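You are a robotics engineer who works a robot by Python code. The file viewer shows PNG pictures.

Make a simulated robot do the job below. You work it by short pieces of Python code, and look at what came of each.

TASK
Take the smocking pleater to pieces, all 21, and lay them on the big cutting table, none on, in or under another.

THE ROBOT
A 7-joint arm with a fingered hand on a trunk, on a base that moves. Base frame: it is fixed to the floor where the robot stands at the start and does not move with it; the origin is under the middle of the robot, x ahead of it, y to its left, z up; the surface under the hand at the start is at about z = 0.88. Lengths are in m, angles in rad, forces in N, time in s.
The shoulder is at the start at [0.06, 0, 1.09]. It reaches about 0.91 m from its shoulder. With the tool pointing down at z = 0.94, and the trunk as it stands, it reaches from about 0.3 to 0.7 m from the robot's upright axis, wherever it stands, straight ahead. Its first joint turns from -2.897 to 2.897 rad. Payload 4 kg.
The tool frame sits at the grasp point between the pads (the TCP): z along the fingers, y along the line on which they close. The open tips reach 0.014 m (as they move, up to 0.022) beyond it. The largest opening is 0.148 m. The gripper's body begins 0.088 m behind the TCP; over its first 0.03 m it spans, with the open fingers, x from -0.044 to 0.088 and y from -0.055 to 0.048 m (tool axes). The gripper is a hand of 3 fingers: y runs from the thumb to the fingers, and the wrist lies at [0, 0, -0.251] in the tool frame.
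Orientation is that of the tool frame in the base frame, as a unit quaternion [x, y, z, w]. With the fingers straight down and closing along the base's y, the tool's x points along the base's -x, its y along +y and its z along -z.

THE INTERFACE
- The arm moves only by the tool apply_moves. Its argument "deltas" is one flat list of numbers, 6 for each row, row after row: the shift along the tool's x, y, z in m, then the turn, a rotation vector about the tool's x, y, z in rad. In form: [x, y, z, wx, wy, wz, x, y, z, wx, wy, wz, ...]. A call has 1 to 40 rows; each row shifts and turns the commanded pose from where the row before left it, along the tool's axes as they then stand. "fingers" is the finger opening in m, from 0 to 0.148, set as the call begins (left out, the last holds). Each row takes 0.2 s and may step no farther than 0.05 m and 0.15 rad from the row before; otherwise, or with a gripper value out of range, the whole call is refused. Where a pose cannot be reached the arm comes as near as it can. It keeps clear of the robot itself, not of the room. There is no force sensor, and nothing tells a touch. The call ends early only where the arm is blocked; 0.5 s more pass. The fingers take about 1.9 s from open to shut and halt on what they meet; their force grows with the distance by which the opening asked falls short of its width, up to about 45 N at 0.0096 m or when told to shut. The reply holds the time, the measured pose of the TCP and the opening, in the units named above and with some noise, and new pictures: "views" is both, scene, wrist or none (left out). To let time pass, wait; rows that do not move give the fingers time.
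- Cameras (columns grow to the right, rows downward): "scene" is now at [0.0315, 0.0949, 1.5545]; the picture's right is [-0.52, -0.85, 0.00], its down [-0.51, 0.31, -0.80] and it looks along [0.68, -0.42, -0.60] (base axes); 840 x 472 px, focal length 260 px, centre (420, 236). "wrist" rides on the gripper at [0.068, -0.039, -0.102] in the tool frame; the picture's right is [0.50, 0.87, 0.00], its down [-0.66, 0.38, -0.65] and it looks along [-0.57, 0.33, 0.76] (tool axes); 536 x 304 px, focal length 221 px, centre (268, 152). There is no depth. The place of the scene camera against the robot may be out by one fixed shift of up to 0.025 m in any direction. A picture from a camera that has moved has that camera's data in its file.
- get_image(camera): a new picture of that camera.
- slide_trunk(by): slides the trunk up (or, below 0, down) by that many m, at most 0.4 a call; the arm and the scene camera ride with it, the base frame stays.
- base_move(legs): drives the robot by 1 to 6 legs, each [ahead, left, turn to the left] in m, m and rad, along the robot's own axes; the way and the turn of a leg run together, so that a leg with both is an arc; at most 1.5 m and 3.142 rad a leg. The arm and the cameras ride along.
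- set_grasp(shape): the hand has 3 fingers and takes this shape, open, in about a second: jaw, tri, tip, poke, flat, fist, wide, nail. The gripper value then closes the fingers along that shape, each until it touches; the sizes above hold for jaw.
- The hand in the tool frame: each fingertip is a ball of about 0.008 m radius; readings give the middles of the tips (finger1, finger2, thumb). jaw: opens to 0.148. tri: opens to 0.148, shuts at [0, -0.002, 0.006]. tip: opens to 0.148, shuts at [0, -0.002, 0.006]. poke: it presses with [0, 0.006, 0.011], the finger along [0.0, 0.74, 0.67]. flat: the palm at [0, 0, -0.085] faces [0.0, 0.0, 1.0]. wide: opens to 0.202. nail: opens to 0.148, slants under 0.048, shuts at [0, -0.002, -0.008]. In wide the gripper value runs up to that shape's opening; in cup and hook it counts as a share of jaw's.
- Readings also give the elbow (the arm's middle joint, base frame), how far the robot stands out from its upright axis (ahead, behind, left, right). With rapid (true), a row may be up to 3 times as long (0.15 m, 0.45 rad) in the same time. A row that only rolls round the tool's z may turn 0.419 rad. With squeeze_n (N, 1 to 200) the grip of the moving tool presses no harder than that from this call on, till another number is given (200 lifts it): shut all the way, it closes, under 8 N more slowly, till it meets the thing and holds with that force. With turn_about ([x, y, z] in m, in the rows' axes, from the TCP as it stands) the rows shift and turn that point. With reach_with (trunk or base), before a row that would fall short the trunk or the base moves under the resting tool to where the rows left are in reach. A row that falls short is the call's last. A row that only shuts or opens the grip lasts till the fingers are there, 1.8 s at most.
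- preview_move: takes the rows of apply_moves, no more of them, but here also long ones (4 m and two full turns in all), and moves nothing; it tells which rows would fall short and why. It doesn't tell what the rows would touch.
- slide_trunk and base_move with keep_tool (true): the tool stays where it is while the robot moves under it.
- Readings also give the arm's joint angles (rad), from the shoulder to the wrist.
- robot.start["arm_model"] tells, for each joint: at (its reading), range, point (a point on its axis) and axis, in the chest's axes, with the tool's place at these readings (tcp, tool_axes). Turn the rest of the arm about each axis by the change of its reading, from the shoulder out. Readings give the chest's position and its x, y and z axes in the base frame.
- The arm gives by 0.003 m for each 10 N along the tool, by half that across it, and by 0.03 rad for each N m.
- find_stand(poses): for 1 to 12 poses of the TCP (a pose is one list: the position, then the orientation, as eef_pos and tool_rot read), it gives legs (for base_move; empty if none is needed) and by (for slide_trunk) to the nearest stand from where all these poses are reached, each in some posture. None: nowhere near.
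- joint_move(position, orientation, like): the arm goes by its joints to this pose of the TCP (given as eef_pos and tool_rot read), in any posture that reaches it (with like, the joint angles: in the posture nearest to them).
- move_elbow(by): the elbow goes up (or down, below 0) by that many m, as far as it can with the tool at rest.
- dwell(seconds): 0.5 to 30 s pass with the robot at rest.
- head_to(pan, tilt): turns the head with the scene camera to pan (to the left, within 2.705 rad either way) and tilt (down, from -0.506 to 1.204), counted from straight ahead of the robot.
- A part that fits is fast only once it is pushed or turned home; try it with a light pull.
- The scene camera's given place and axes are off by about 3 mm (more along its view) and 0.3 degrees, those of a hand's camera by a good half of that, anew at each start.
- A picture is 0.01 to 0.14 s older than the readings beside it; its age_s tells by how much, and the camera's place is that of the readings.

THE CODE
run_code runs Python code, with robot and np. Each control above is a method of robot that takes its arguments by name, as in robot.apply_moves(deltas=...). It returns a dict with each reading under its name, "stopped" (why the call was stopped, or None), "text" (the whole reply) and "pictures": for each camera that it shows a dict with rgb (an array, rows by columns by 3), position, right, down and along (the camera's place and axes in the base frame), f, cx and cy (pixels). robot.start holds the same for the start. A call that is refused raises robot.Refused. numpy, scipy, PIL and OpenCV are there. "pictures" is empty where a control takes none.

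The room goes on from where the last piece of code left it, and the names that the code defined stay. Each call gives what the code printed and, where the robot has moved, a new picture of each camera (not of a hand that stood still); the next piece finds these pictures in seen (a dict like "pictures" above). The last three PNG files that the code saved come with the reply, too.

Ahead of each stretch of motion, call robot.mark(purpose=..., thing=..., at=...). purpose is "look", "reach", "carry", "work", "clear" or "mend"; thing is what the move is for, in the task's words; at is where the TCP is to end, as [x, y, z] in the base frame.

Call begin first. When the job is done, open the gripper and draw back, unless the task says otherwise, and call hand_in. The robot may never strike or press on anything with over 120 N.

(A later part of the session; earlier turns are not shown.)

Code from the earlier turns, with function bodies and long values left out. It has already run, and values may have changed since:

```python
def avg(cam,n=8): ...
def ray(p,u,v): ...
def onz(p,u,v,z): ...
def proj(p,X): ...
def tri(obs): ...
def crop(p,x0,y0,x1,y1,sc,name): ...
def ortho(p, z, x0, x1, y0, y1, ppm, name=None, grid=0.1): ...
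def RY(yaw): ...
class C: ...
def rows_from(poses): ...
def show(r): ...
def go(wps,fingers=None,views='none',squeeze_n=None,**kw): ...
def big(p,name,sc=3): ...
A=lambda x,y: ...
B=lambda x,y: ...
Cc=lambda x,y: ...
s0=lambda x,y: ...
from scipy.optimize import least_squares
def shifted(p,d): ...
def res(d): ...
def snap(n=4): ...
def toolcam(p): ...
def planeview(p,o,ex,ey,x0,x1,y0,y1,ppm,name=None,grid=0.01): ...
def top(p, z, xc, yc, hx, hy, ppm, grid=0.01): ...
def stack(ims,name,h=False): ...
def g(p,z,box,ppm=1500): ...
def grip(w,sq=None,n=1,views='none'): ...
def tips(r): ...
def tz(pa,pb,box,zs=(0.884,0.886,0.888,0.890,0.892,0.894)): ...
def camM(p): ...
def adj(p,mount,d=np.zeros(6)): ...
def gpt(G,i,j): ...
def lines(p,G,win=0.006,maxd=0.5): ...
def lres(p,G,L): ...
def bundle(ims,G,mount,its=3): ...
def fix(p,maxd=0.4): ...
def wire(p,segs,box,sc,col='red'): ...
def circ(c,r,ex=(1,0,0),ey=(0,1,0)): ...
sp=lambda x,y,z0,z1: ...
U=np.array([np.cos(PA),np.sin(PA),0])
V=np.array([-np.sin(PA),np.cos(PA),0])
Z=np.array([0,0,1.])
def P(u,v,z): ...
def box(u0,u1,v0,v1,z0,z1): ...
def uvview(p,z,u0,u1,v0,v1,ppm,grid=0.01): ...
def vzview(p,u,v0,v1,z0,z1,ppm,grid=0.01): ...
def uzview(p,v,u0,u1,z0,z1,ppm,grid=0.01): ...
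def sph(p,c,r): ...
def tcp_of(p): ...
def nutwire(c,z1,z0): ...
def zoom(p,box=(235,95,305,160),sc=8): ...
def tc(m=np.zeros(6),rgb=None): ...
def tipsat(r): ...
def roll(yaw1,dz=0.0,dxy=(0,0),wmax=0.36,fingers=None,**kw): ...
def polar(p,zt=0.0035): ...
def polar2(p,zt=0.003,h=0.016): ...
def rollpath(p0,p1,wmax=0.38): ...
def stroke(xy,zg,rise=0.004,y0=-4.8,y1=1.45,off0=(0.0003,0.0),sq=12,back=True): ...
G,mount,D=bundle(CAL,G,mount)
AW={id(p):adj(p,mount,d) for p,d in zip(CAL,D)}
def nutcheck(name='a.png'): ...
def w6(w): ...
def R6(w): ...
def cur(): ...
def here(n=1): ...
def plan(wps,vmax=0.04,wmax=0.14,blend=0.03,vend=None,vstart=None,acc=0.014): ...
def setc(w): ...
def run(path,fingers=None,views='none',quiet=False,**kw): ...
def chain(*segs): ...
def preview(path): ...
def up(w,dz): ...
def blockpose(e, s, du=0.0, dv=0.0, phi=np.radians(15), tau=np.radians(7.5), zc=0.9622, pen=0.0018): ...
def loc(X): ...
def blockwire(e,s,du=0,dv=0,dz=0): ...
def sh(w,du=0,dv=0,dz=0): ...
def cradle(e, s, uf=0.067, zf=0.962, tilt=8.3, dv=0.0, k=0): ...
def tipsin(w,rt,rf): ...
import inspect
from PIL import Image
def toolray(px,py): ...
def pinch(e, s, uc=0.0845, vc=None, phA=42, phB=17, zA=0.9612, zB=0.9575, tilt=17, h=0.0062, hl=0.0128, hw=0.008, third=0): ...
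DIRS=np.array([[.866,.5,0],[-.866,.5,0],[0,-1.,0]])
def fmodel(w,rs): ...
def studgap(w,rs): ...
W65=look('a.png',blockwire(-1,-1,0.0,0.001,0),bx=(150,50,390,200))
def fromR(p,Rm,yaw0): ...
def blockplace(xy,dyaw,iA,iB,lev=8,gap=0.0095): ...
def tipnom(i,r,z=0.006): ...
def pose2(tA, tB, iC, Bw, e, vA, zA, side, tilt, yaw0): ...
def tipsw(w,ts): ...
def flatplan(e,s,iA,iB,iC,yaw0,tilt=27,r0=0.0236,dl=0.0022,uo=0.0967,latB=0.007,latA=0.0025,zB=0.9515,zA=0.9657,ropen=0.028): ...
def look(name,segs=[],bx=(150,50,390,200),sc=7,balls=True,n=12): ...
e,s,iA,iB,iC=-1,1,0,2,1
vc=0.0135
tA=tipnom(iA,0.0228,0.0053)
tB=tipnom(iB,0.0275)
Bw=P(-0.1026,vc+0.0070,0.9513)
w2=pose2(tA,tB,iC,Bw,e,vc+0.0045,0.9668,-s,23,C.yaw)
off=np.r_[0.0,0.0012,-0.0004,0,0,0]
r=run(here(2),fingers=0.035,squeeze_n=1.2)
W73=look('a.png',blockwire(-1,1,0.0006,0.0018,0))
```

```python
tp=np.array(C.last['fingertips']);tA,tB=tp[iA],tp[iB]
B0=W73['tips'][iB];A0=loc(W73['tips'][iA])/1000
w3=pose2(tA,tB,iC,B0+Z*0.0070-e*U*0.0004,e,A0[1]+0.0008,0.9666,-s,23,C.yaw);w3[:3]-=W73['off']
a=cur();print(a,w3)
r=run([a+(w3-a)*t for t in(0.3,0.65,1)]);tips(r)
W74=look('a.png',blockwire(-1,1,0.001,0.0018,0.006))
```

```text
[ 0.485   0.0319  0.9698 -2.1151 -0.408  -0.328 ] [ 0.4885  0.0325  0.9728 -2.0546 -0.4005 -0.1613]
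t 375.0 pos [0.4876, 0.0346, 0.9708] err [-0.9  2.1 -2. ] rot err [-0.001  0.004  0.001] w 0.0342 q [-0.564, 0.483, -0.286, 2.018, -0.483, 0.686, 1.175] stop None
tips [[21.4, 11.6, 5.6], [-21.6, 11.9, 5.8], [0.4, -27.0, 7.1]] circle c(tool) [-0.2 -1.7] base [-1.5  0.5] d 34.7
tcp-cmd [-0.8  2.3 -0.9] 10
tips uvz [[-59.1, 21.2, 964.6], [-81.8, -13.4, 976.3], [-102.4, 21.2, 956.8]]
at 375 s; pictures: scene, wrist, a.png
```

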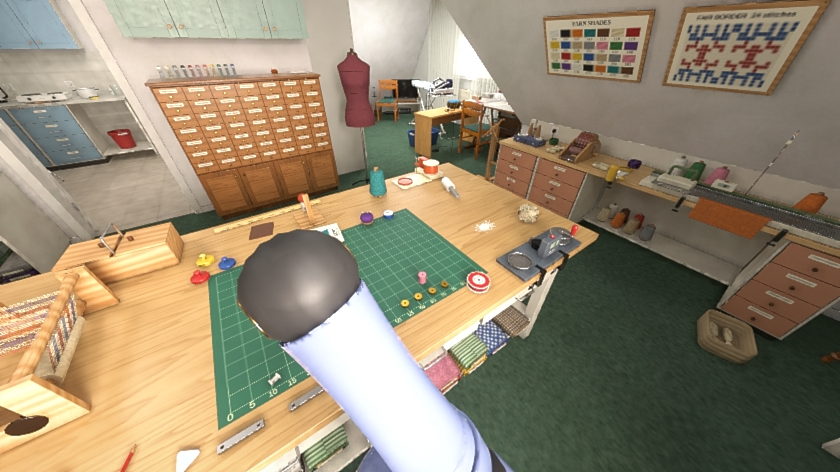

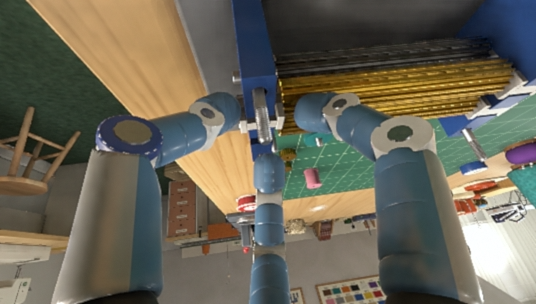

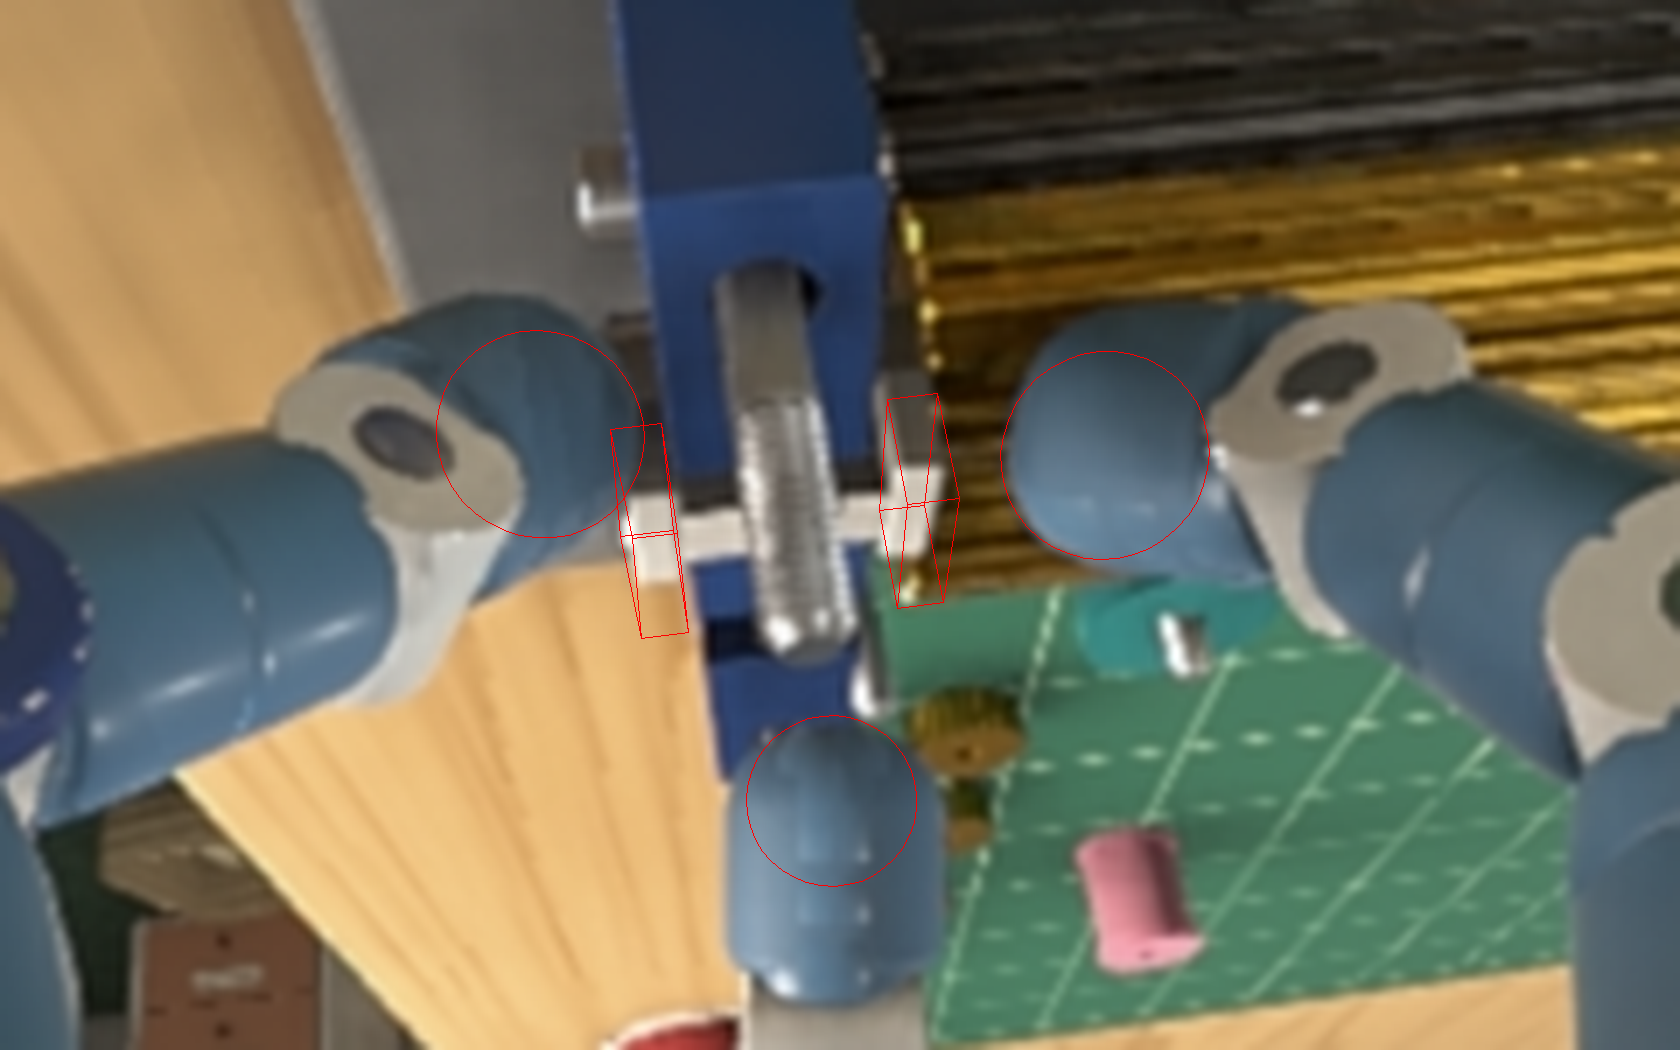

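```python
def framewire(e):
    u0,u1=sorted((e*0.0928,e*0.0775));sg=[]
    for v0,v1 in((0.0178,0.0473),(-0.006,0.0087),(-0.0447,-0.0152)):
        sg+=box(u0,u1,v0,v1,0.961,0.961)
    for s_ in(-1,1):
        c=(e*0.085,s_*0.0362+0.0013)
        sg+=box(c[0],c[0],c[1],c[1],0.961,0.9875)
    return sg
ims=[wire(fix(p),framewire(-1),bx,7) for p,bx in((W65,(220,45,340,195)),(W74,(210,45,330,195)))]
im=Image.new('RGB',(1680,1050));im.paste(ims[0],(0,0));im.paste(ims[1],(840,0));im.save('a.png')
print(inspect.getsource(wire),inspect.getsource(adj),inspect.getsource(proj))
```

```text
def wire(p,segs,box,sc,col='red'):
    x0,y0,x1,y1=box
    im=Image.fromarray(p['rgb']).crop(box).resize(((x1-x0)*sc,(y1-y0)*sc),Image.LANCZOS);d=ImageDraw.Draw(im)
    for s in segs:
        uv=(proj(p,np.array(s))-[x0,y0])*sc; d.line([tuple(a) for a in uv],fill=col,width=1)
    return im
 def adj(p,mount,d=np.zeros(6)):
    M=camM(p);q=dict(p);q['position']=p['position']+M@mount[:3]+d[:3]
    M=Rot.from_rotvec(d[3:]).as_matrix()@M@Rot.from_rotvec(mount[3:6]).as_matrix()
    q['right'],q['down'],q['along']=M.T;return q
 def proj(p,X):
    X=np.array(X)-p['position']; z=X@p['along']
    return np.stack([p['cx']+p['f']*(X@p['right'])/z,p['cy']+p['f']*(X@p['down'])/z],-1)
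at 375 s; pictures: a.png
```

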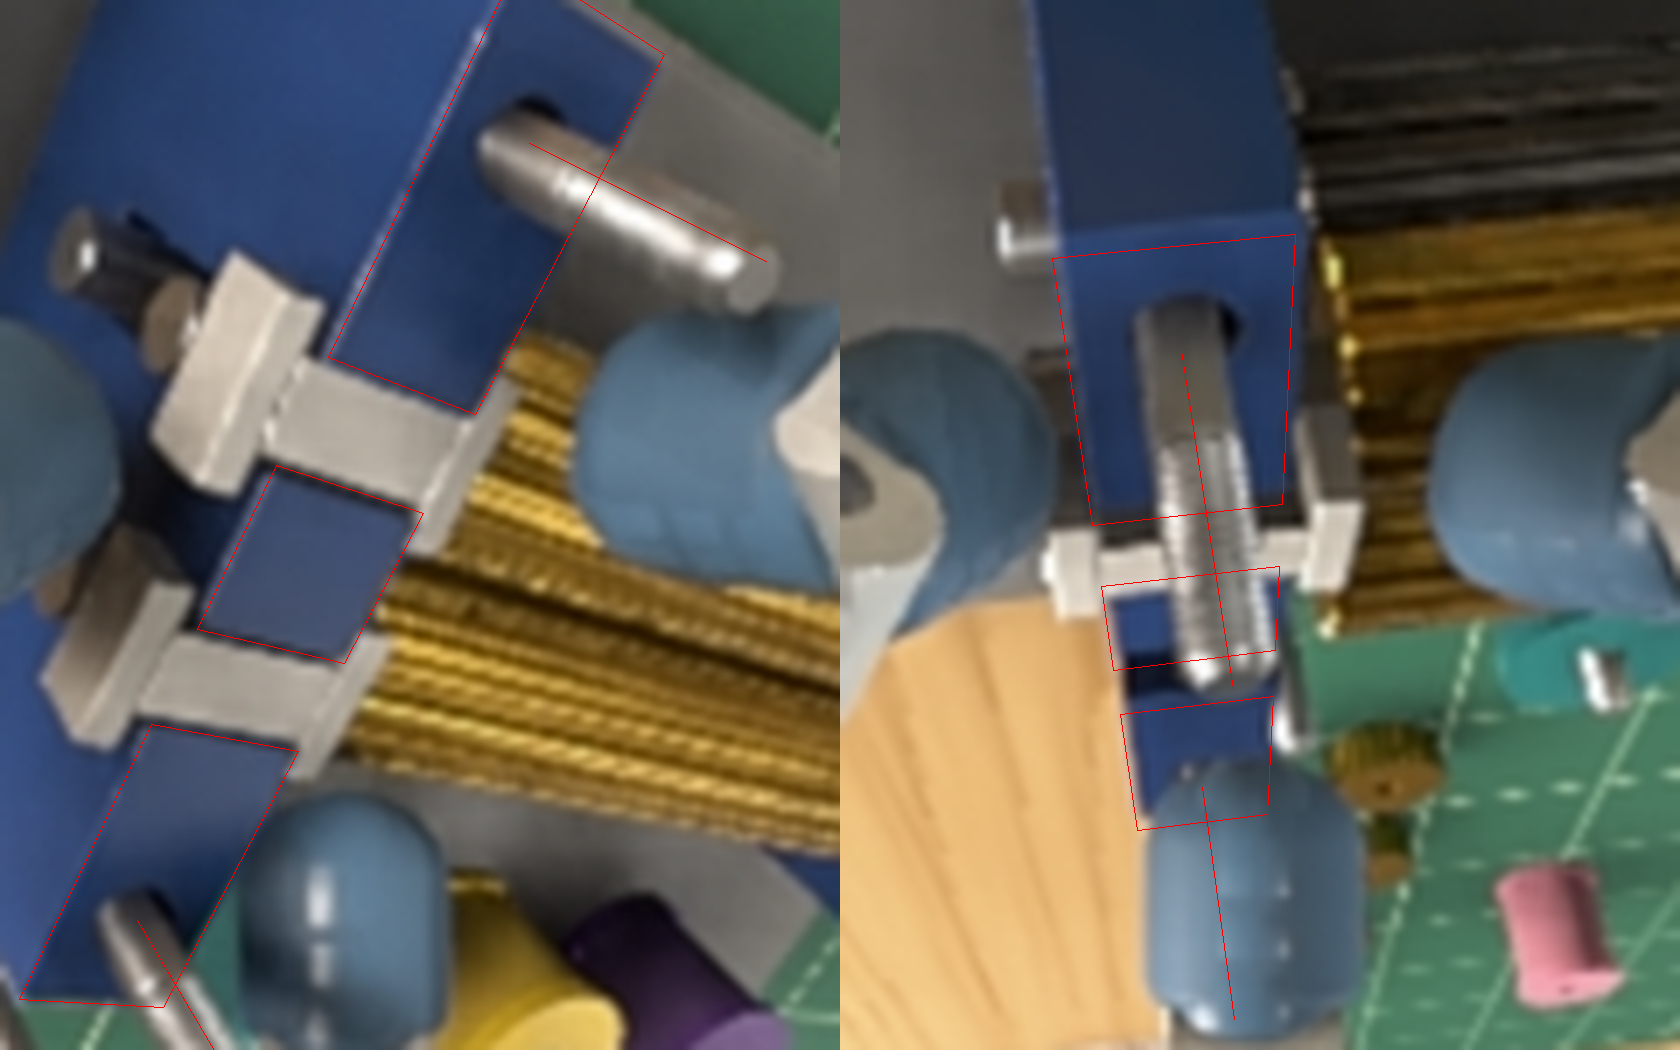

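```python
tp=np.array(C.last['fingertips']);tA,tB=tp[iA],tp[iB]
B0=W74['tips'][iB];A0=loc(W74['tips'][iA])/1000
w4=pose2(tA,tB,iC,B0+Z*0.0013-V*0.0005,e,A0[1]-0.0008,A0[2]+0.0003,-s,23,C.yaw);w4[:3]-=W74['off']
w4[3:]=cur()[3:]+(w4[3:]-fromR(cur()[:3],tcp_of(W74)[1],C.yaw)[3:])
t,R=tcp_of(W74);w4[:3]=C.p+ (B0+Z*0.0013-V*0.0005-B0) + C.R.apply(tB)-R6(w4).apply(tB)
print(cur(),w4)
run([w4])
w5=w4.copy();w5[:3]+=R6(w4).apply(DIRS[iB])*0.001
r=run([w4,w5,w5],fingers=0.024,squeeze_n=2);tips(r)
W75=look('a.png',framewire(-1)+blockwire(-1,1,0.001,0.0018,0.005))
```

```text
[ 0.4885  0.0325  0.9728 -2.0546 -0.4005 -0.1613] [ 0.4888  0.0318  0.9736 -2.0561 -0.3961 -0.1367]
t 375.5 pos [0.4871, 0.034, 0.9726] err [-1.7  2.2 -1. ] rot err [-0.003  0.002  0.001] w 0.0341 q [-0.545, 0.49, -0.272, 1.997, -0.461, 0.714, 1.143] stop None
t 381.1 pos [0.4866, 0.034, 0.9723] err [-1.3  1.8 -1. ] rot err [-0.001 -0.001  0.002] w 0.0323 q [-0.546, 0.489, -0.274, 2.0, -0.463, 0.71, 1.147] stop None
tips [[17.9, 10.4, 5.3], [-17.0, 10.4, 5.1], [0.1, -25.6, 6.2]] circle c(tool) [ 0.4 -3.4] base [-2.7  1.7] d 28.5
tcp-cmd [-1.4  1.  -0.3] 10
tips uvz [[-63.3, 17.4, 966.1], [-82.0, -10.3, 976.1], [-102.9, 19.4, 959.6]]
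at 389 s; pictures: scene, wrist, a.png
```

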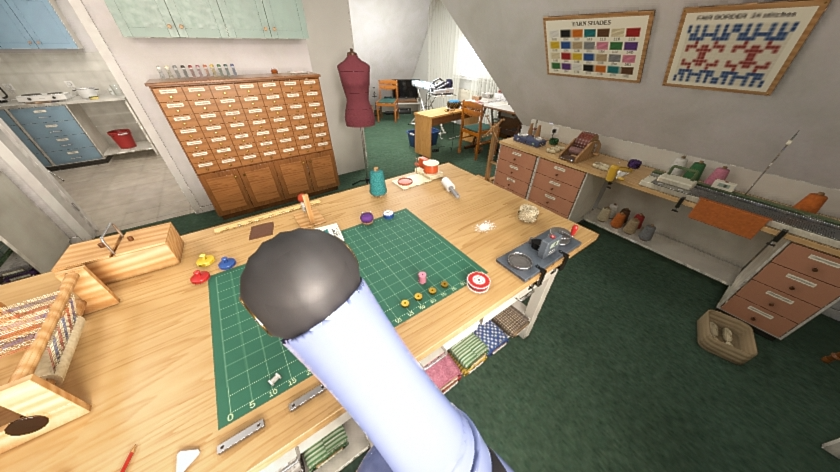

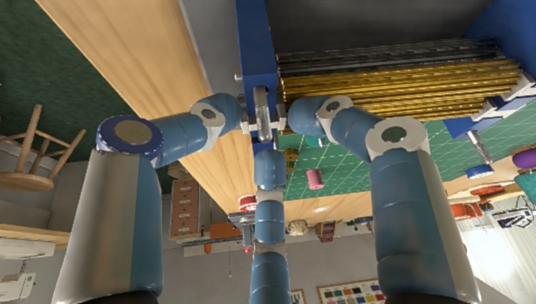

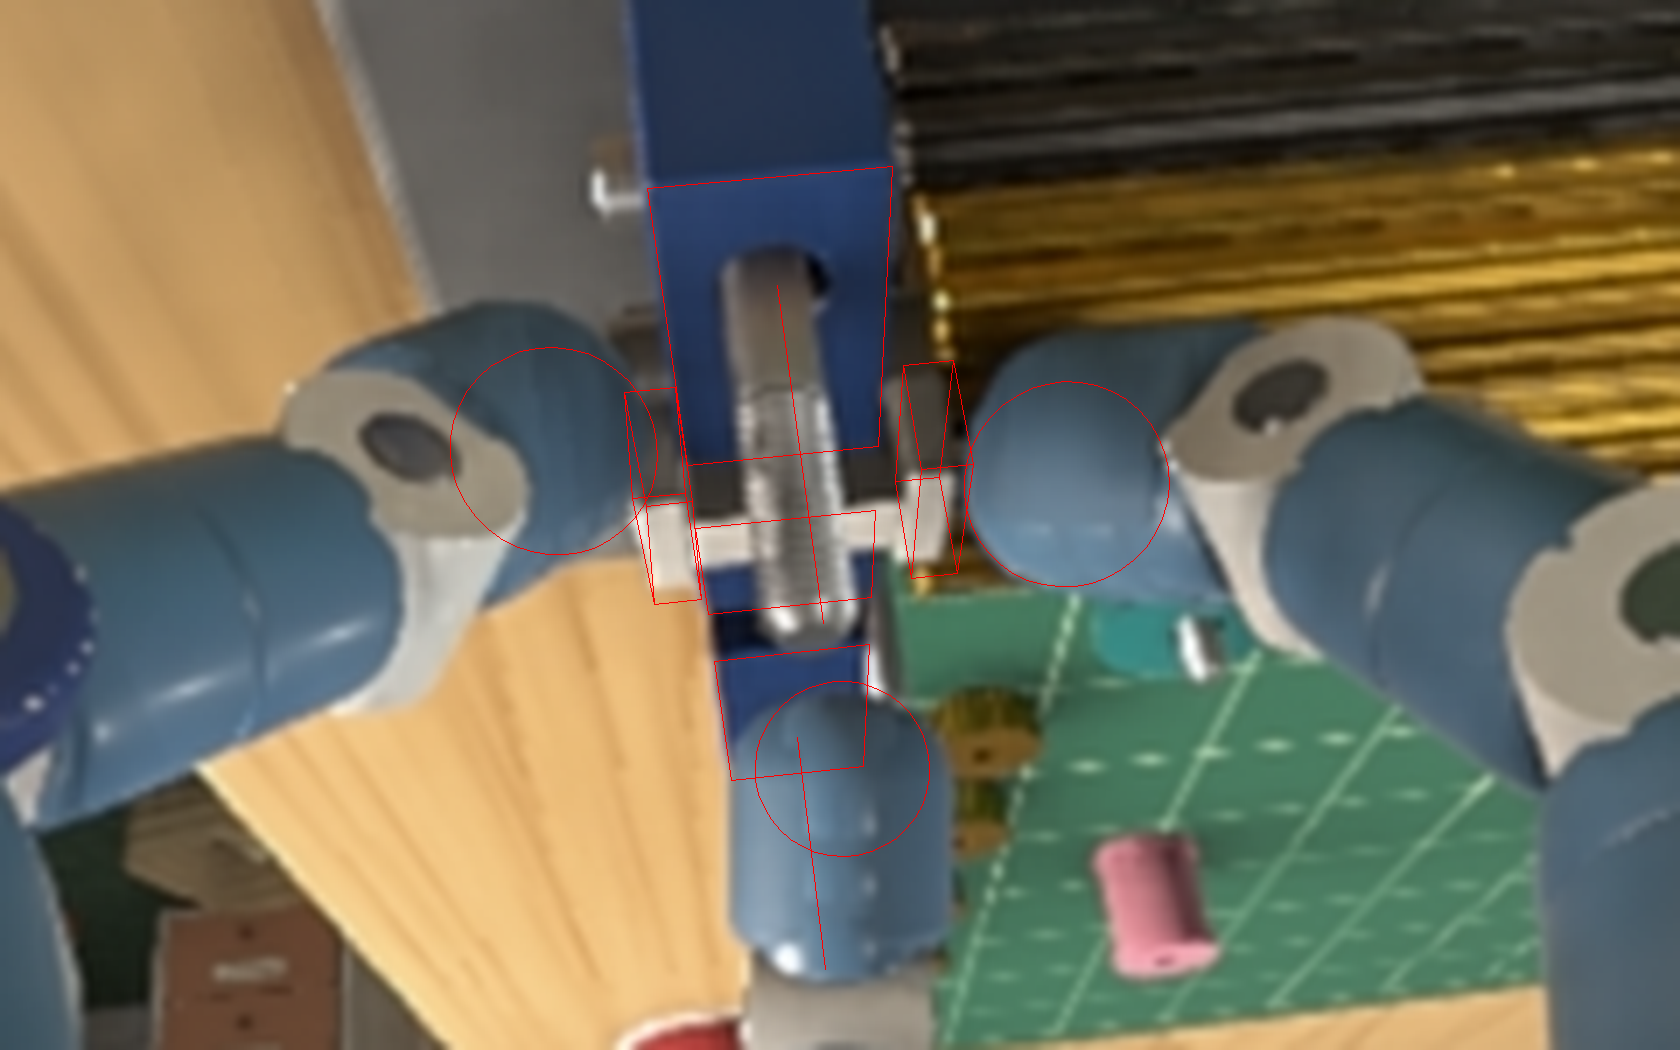

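```python
w6_=cur();w6_[:3]+=C.R.apply(DIRS[iB])*0.0018
r=run([w6_]);tips(r)
r=run(here(1),squeeze_n=5);tips(r)
W76=look('a.png',framewire(-1)+blockwire(-1,1,0.001,0.0018,0.005))
```

```text
t 391.1 pos [0.4859, 0.0336, 0.9726] err [-0.5  0.7 -0.1] rot err [-0.002 -0.002  0.002] w 0.0321 q [-0.552, 0.487, -0.274, 2.004, -0.464, 0.709, 1.152] stop None
tips [[17.9, 10.4, 5.3], [-17.0, 10.4, 5.1], [-0.2, -24.3, 6.2]] circle c(tool) [ 0.4 -2.6] base [-2.   1.4] d 27.5
t 391.7 pos [0.4857, 0.0338, 0.9727] err [-0.7  0.9 -0. ] rot err [-0.003 -0.002  0.001] w 0.0295 q [-0.552, 0.487, -0.274, 2.005, -0.464, 0.709, 1.154] stop None
tips [[17.9, 10.4, 5.3], [-16.5, 9.9, 5.5], [-0.8, -23.4, 5.4]] circle c(tool) [ 0.9 -2.3] base [-1.5  1.6] d 26.4
tcp-cmd [-0.1  2.8 -0.9] 11
tips uvz [[-63.4, 20.0, 965.1], [-82.3, -7.3, 974.4], [-101.7, 20.6, 960.1]]
at 392 s; pictures: scene, wrist, a.png
```

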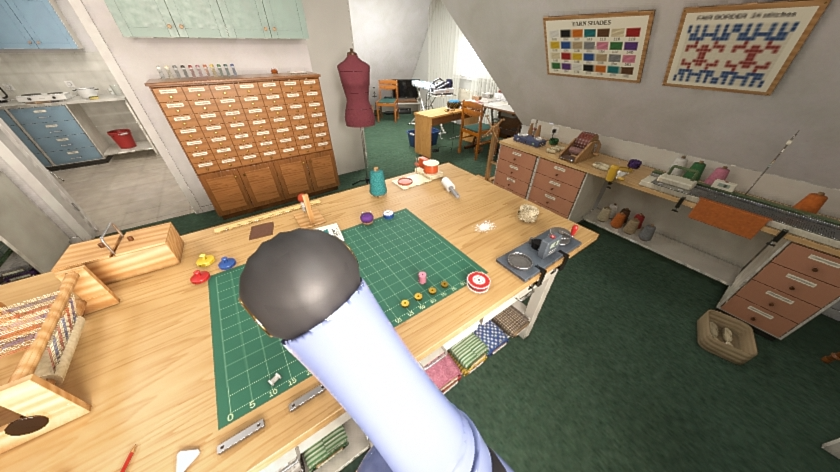

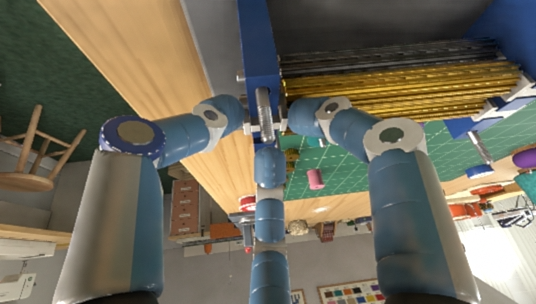

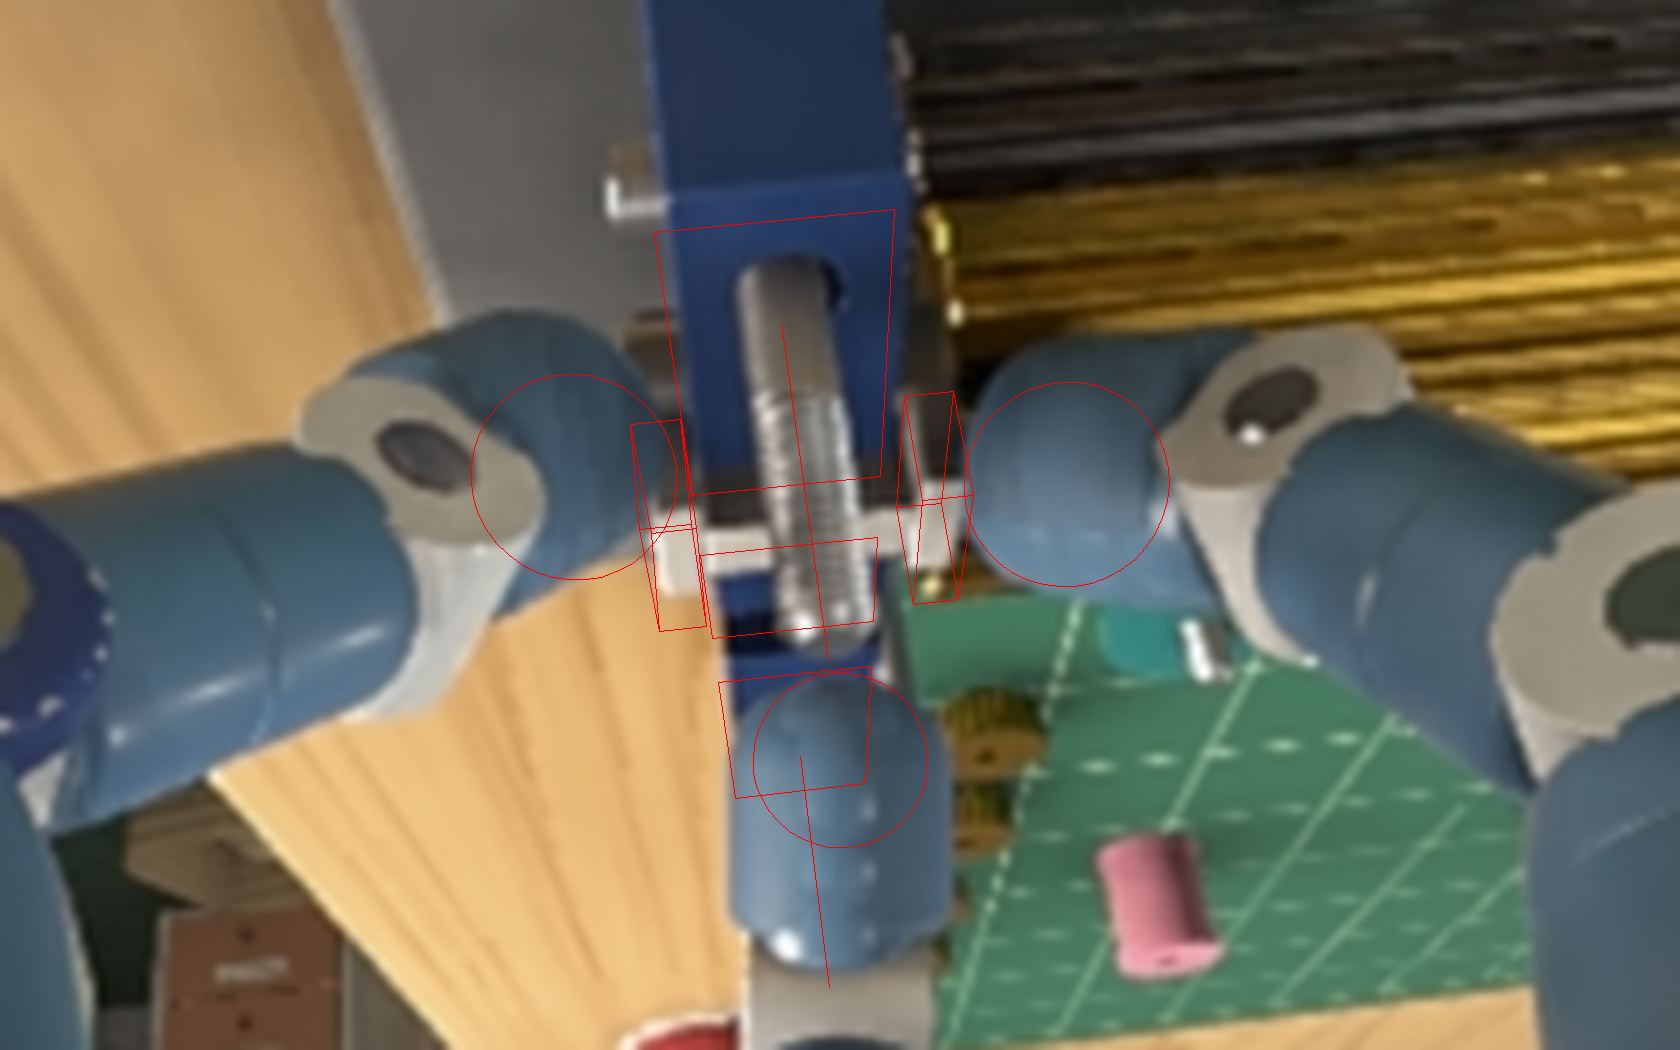

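```python
def fix(p,maxd=0.4):
    if id(p) in AW and AW[id(p)]['rgb'] is p['rgb']: return AW[id(p)]
    d=np.zeros(6)
    for it in range(2):
        L=lines(adj(p,mount,d),G,0.007,maxd)
        if len(L)<40: d=np.zeros(6);break
        d=least_squares(lambda d:np.r_[np.tanh(lres(adj(p,mount,d),G,L))/0.8,d[:3]/0.0008,d[3:]/0.003],d,x_scale=0.001).x
    q=adj(p,mount,d);q['d']=d;q['nl']=len(L);AW[id(p)]=q;return q
r=run(here(2),fingers=0.020,squeeze_n=6);tips(r)
W77=look('a.png',framewire(-1)+blockwire(-1,1,0.001,0.0018,0.005))
```

```text
t 392.3 pos [0.4857, 0.0338, 0.9725] err [-0.7  0.9 -0.2] rot err [-0.003 -0.002  0.001] w 0.0295 q [-0.552, 0.487, -0.274, 2.005, -0.464, 0.709, 1.154] stop None
tips [[16.9, 9.8, 5.0], [-15.8, 9.0, 5.3], [-0.8, -23.4, 5.4]] circle c(tool) [ 0.9 -3. ] base [-2.1  1.9] d 25.0
tcp-cmd [-0.2  2.7 -1. ] 10
tips uvz [[-64.6, 19.4, 965.4], [-82.8, -6.3, 974.0], [-101.8, 20.5, 960.0]]
at 392 s; pictures: scene, wrist, a.png
```

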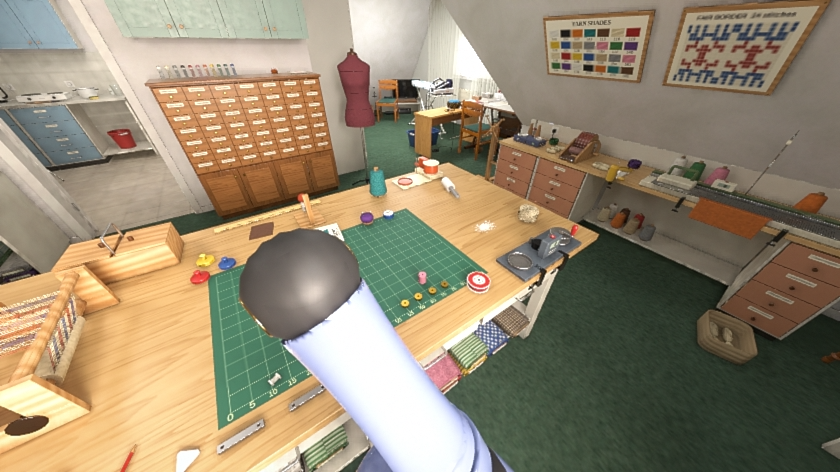

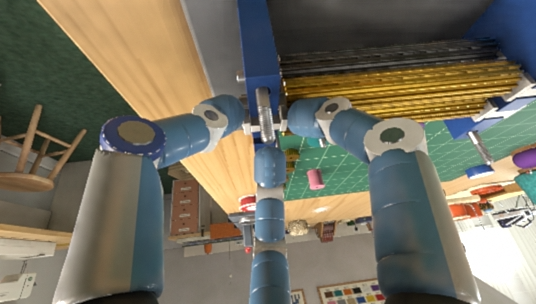

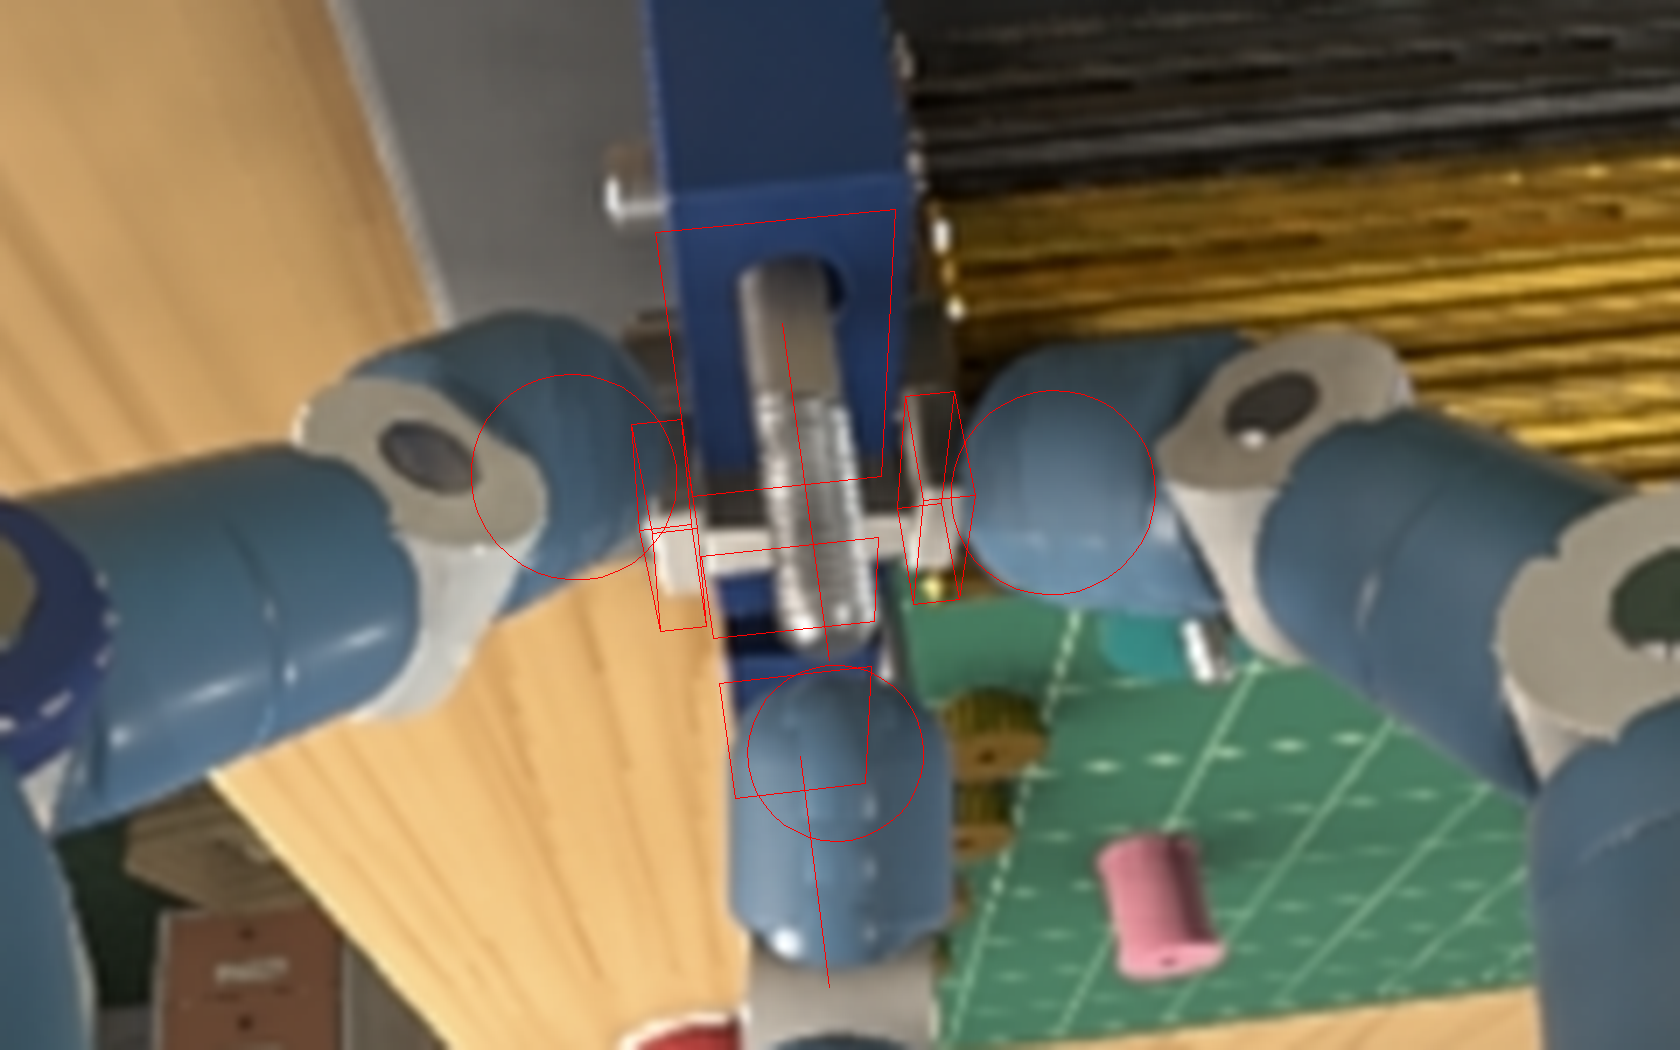

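```python
a=cur()
robot.mark(purpose='carry',thing='near left bearing block',at=[0.44,-0.31,0.90])
r=run([a,sh(a,-0.0003,0,0.001),sh(a,-0.0006,0,0.0025),sh(a,-0.0008,0,0.004)],squeeze_n=8);tips(r)
W78=look('a.png',[],n=4)
```

```text
t 393.5 pos [0.4859, 0.0343, 0.9769] err [0.3 1.5 0.2] rot err [-0.003 -0.002  0.001] w 0.0298 q [-0.553, 0.476, -0.276, 2.009, -0.464, 0.716, 1.152] stop None
tips [[17.7, 10.1, 5.3], [-15.6, 8.2, 3.5], [0.1, -23.3, 6.6]] circle c(tool) [ 1.7 -2.8] base [-1.6  2.6] d 25.1
tcp-cmd [-0.9  1.8 -1.7] 9
tips uvz [[-65.4, 19.0, 968.3], [-85.1, -5.9, 978.6], [-102.6, 19.8, 962.0]]
at 394 s; pictures: scene, wrist, a.png
```

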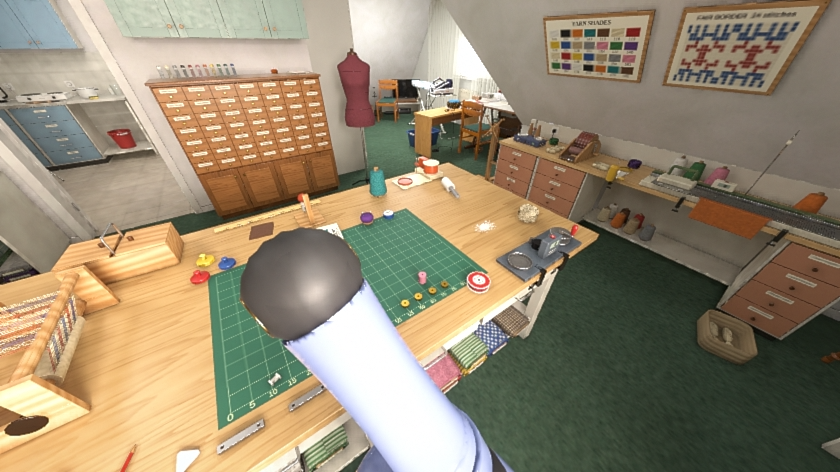

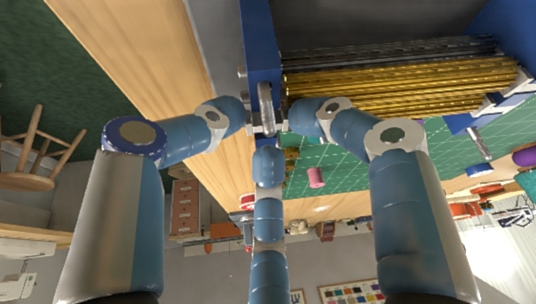

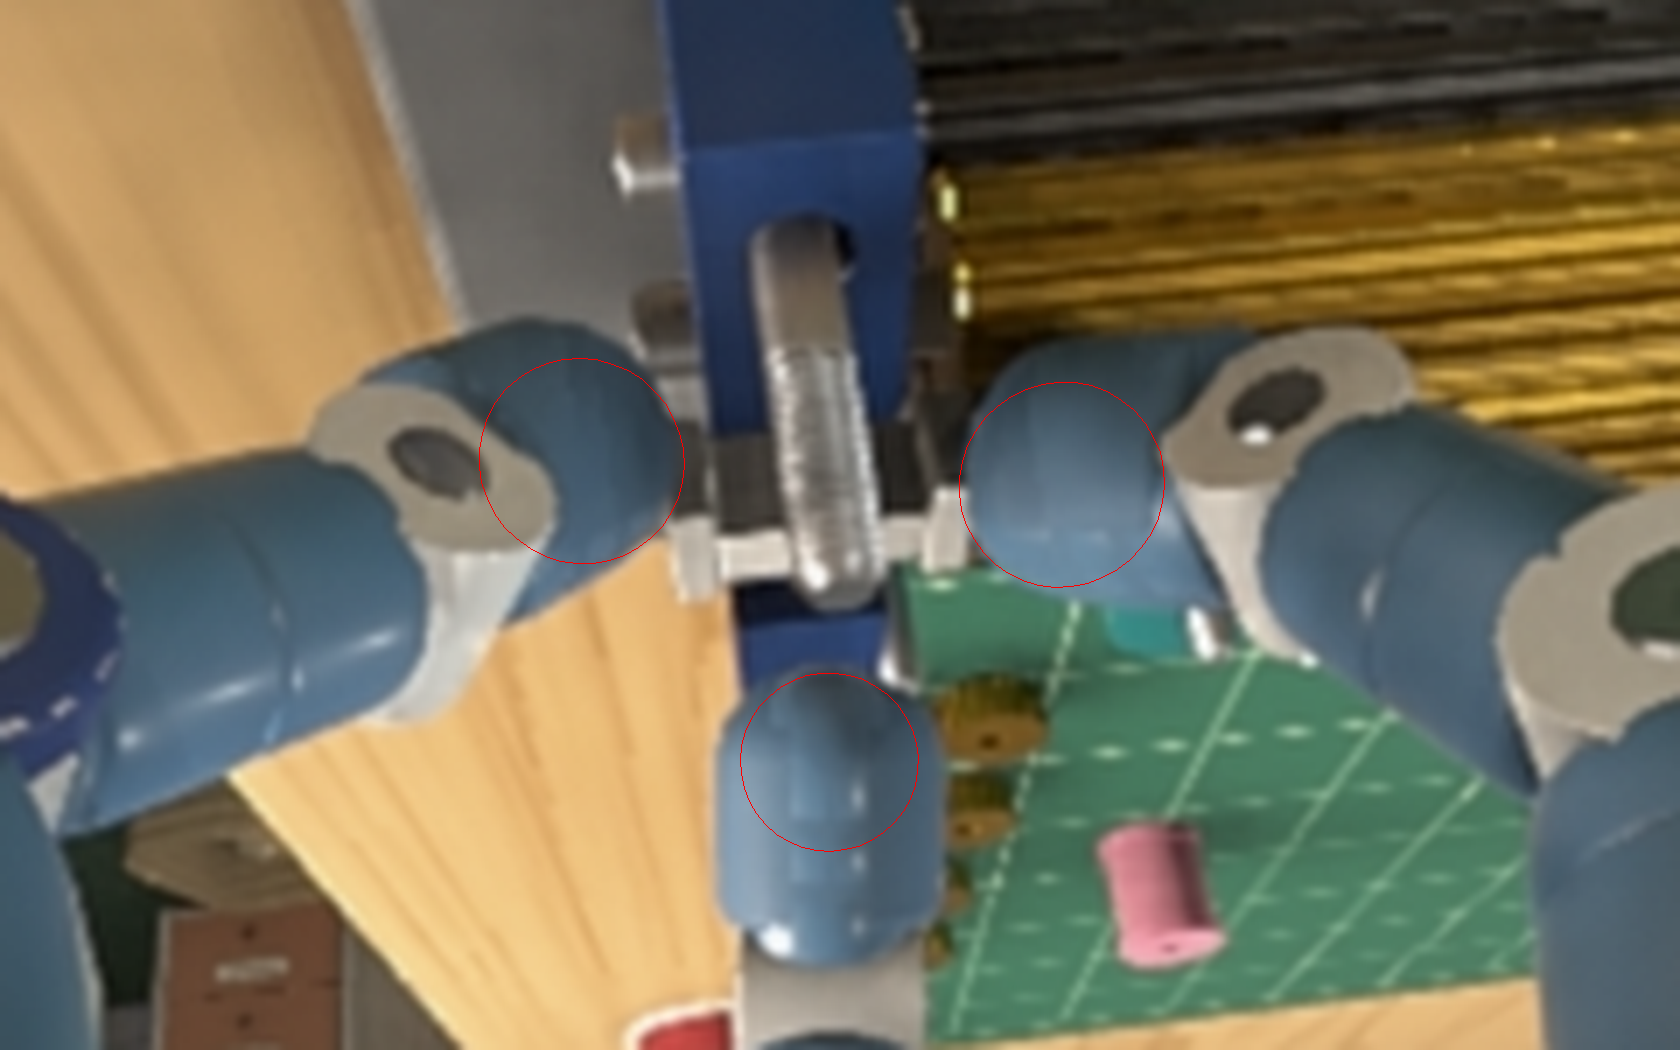

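```python
a=cur()
r=run([up(a,0.002),up(a,0.005)]);tips(r)
W79=look('a.png',[],n=4)
```

```text
t 394.2 pos [0.486, 0.0343, 0.9798] err [ 0.4  1.5 -1.9] rot err [-0.003 -0.002  0.001] w 0.0297 q [-0.552, 0.466, -0.274, 2.004, -0.461, 0.73, 1.143] stop None
tips [[17.7, 10.1, 5.3], [-15.6, 8.2, 3.5], [0.1, -23.3, 6.6]] circle c(tool) [ 1.7 -2.8] base [-1.6  2.6] d 25.1
tcp-cmd [-0.3 -0.2 -0.8] 7
tips uvz [[-65.0, 16.9, 974.2], [-84.7, -8.0, 984.6], [-102.2, 17.8, 967.9]]
at 394 s; pictures: scene, wrist, a.png
```

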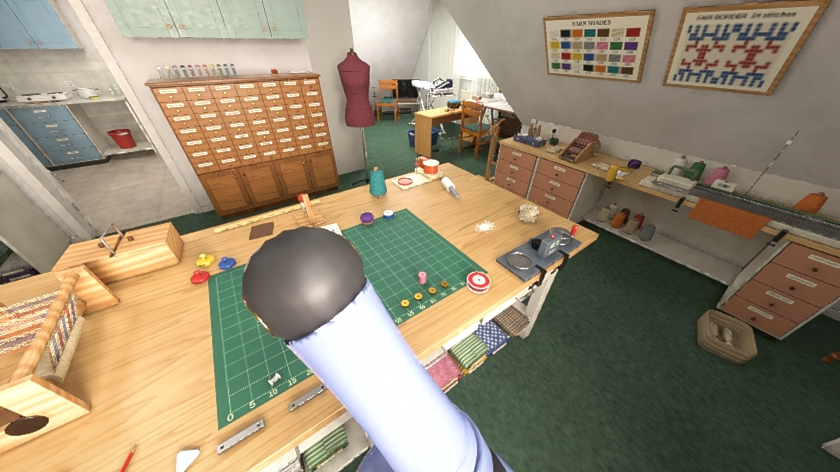

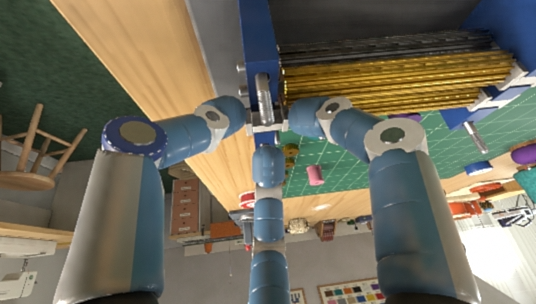

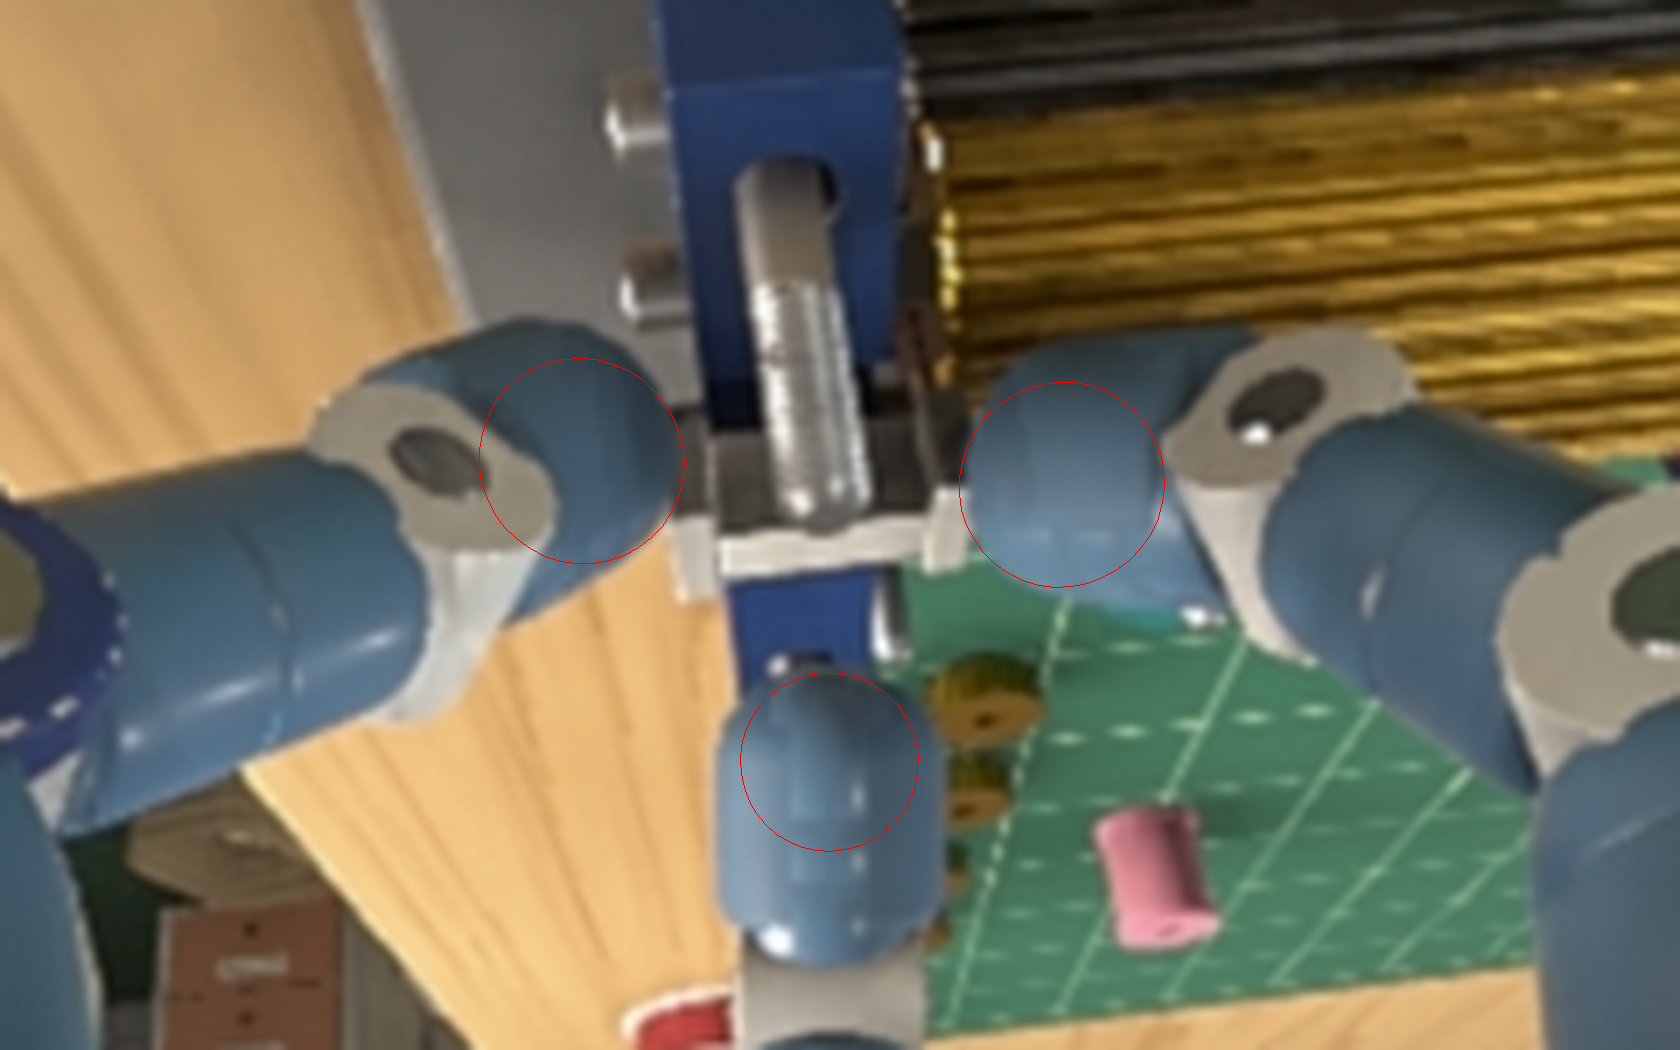

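```python
wd=blockplace((0.472,0.145),0.0,iA,iB,lev=8.5,gap=0.0098)
a=cur()
m=up(wd,0.10);m[1]-=0.02
path=plan([up(a,0.042),m,wd],blend=[0.012,0.05],vend=0.004,vstart=0.008,vmax=0.03,acc=0.01)
preview(path)
robot.mark(purpose='carry',thing='near left bearing block',at=wd[:3].tolist())
r=run(path);tips(r)
W80=look('a.png',[],n=4)
```

```text
tip heights [10.4 23.5  9.8]
every row is in reach
fingertips at the last pose, as now bent (base frame): [[0.491, 0.146, 0.891], [0.474, 0.121, 0.903], [0.453, 0.145, 0.89]]
t 396.8 pos [0.4731, 0.1369, 0.9002] err [-0.9 -0.4 -0.6] rot err [-0.003  0.002  0.003] w 0.0297 q [-0.641, 0.759, -0.162, 1.759, -0.312, 0.86, 1.194] stop None
tips [[17.3, 11.5, 5.9], [-14.0, 8.4, 4.0], [0.1, -23.3, 6.6]] circle c(tool) [ 2.9 -3.1] base [-1.5  3.7] d 24.9
tcp-cmd [-1.2  0.8 -0.4] 44
tips uvz [[-70.8, 121.8, 890.9], [-88.7, 99.0, 903.1], [-109.5, 123.8, 890.5]]
at 397 s; pictures: scene, wrist, a.png
```

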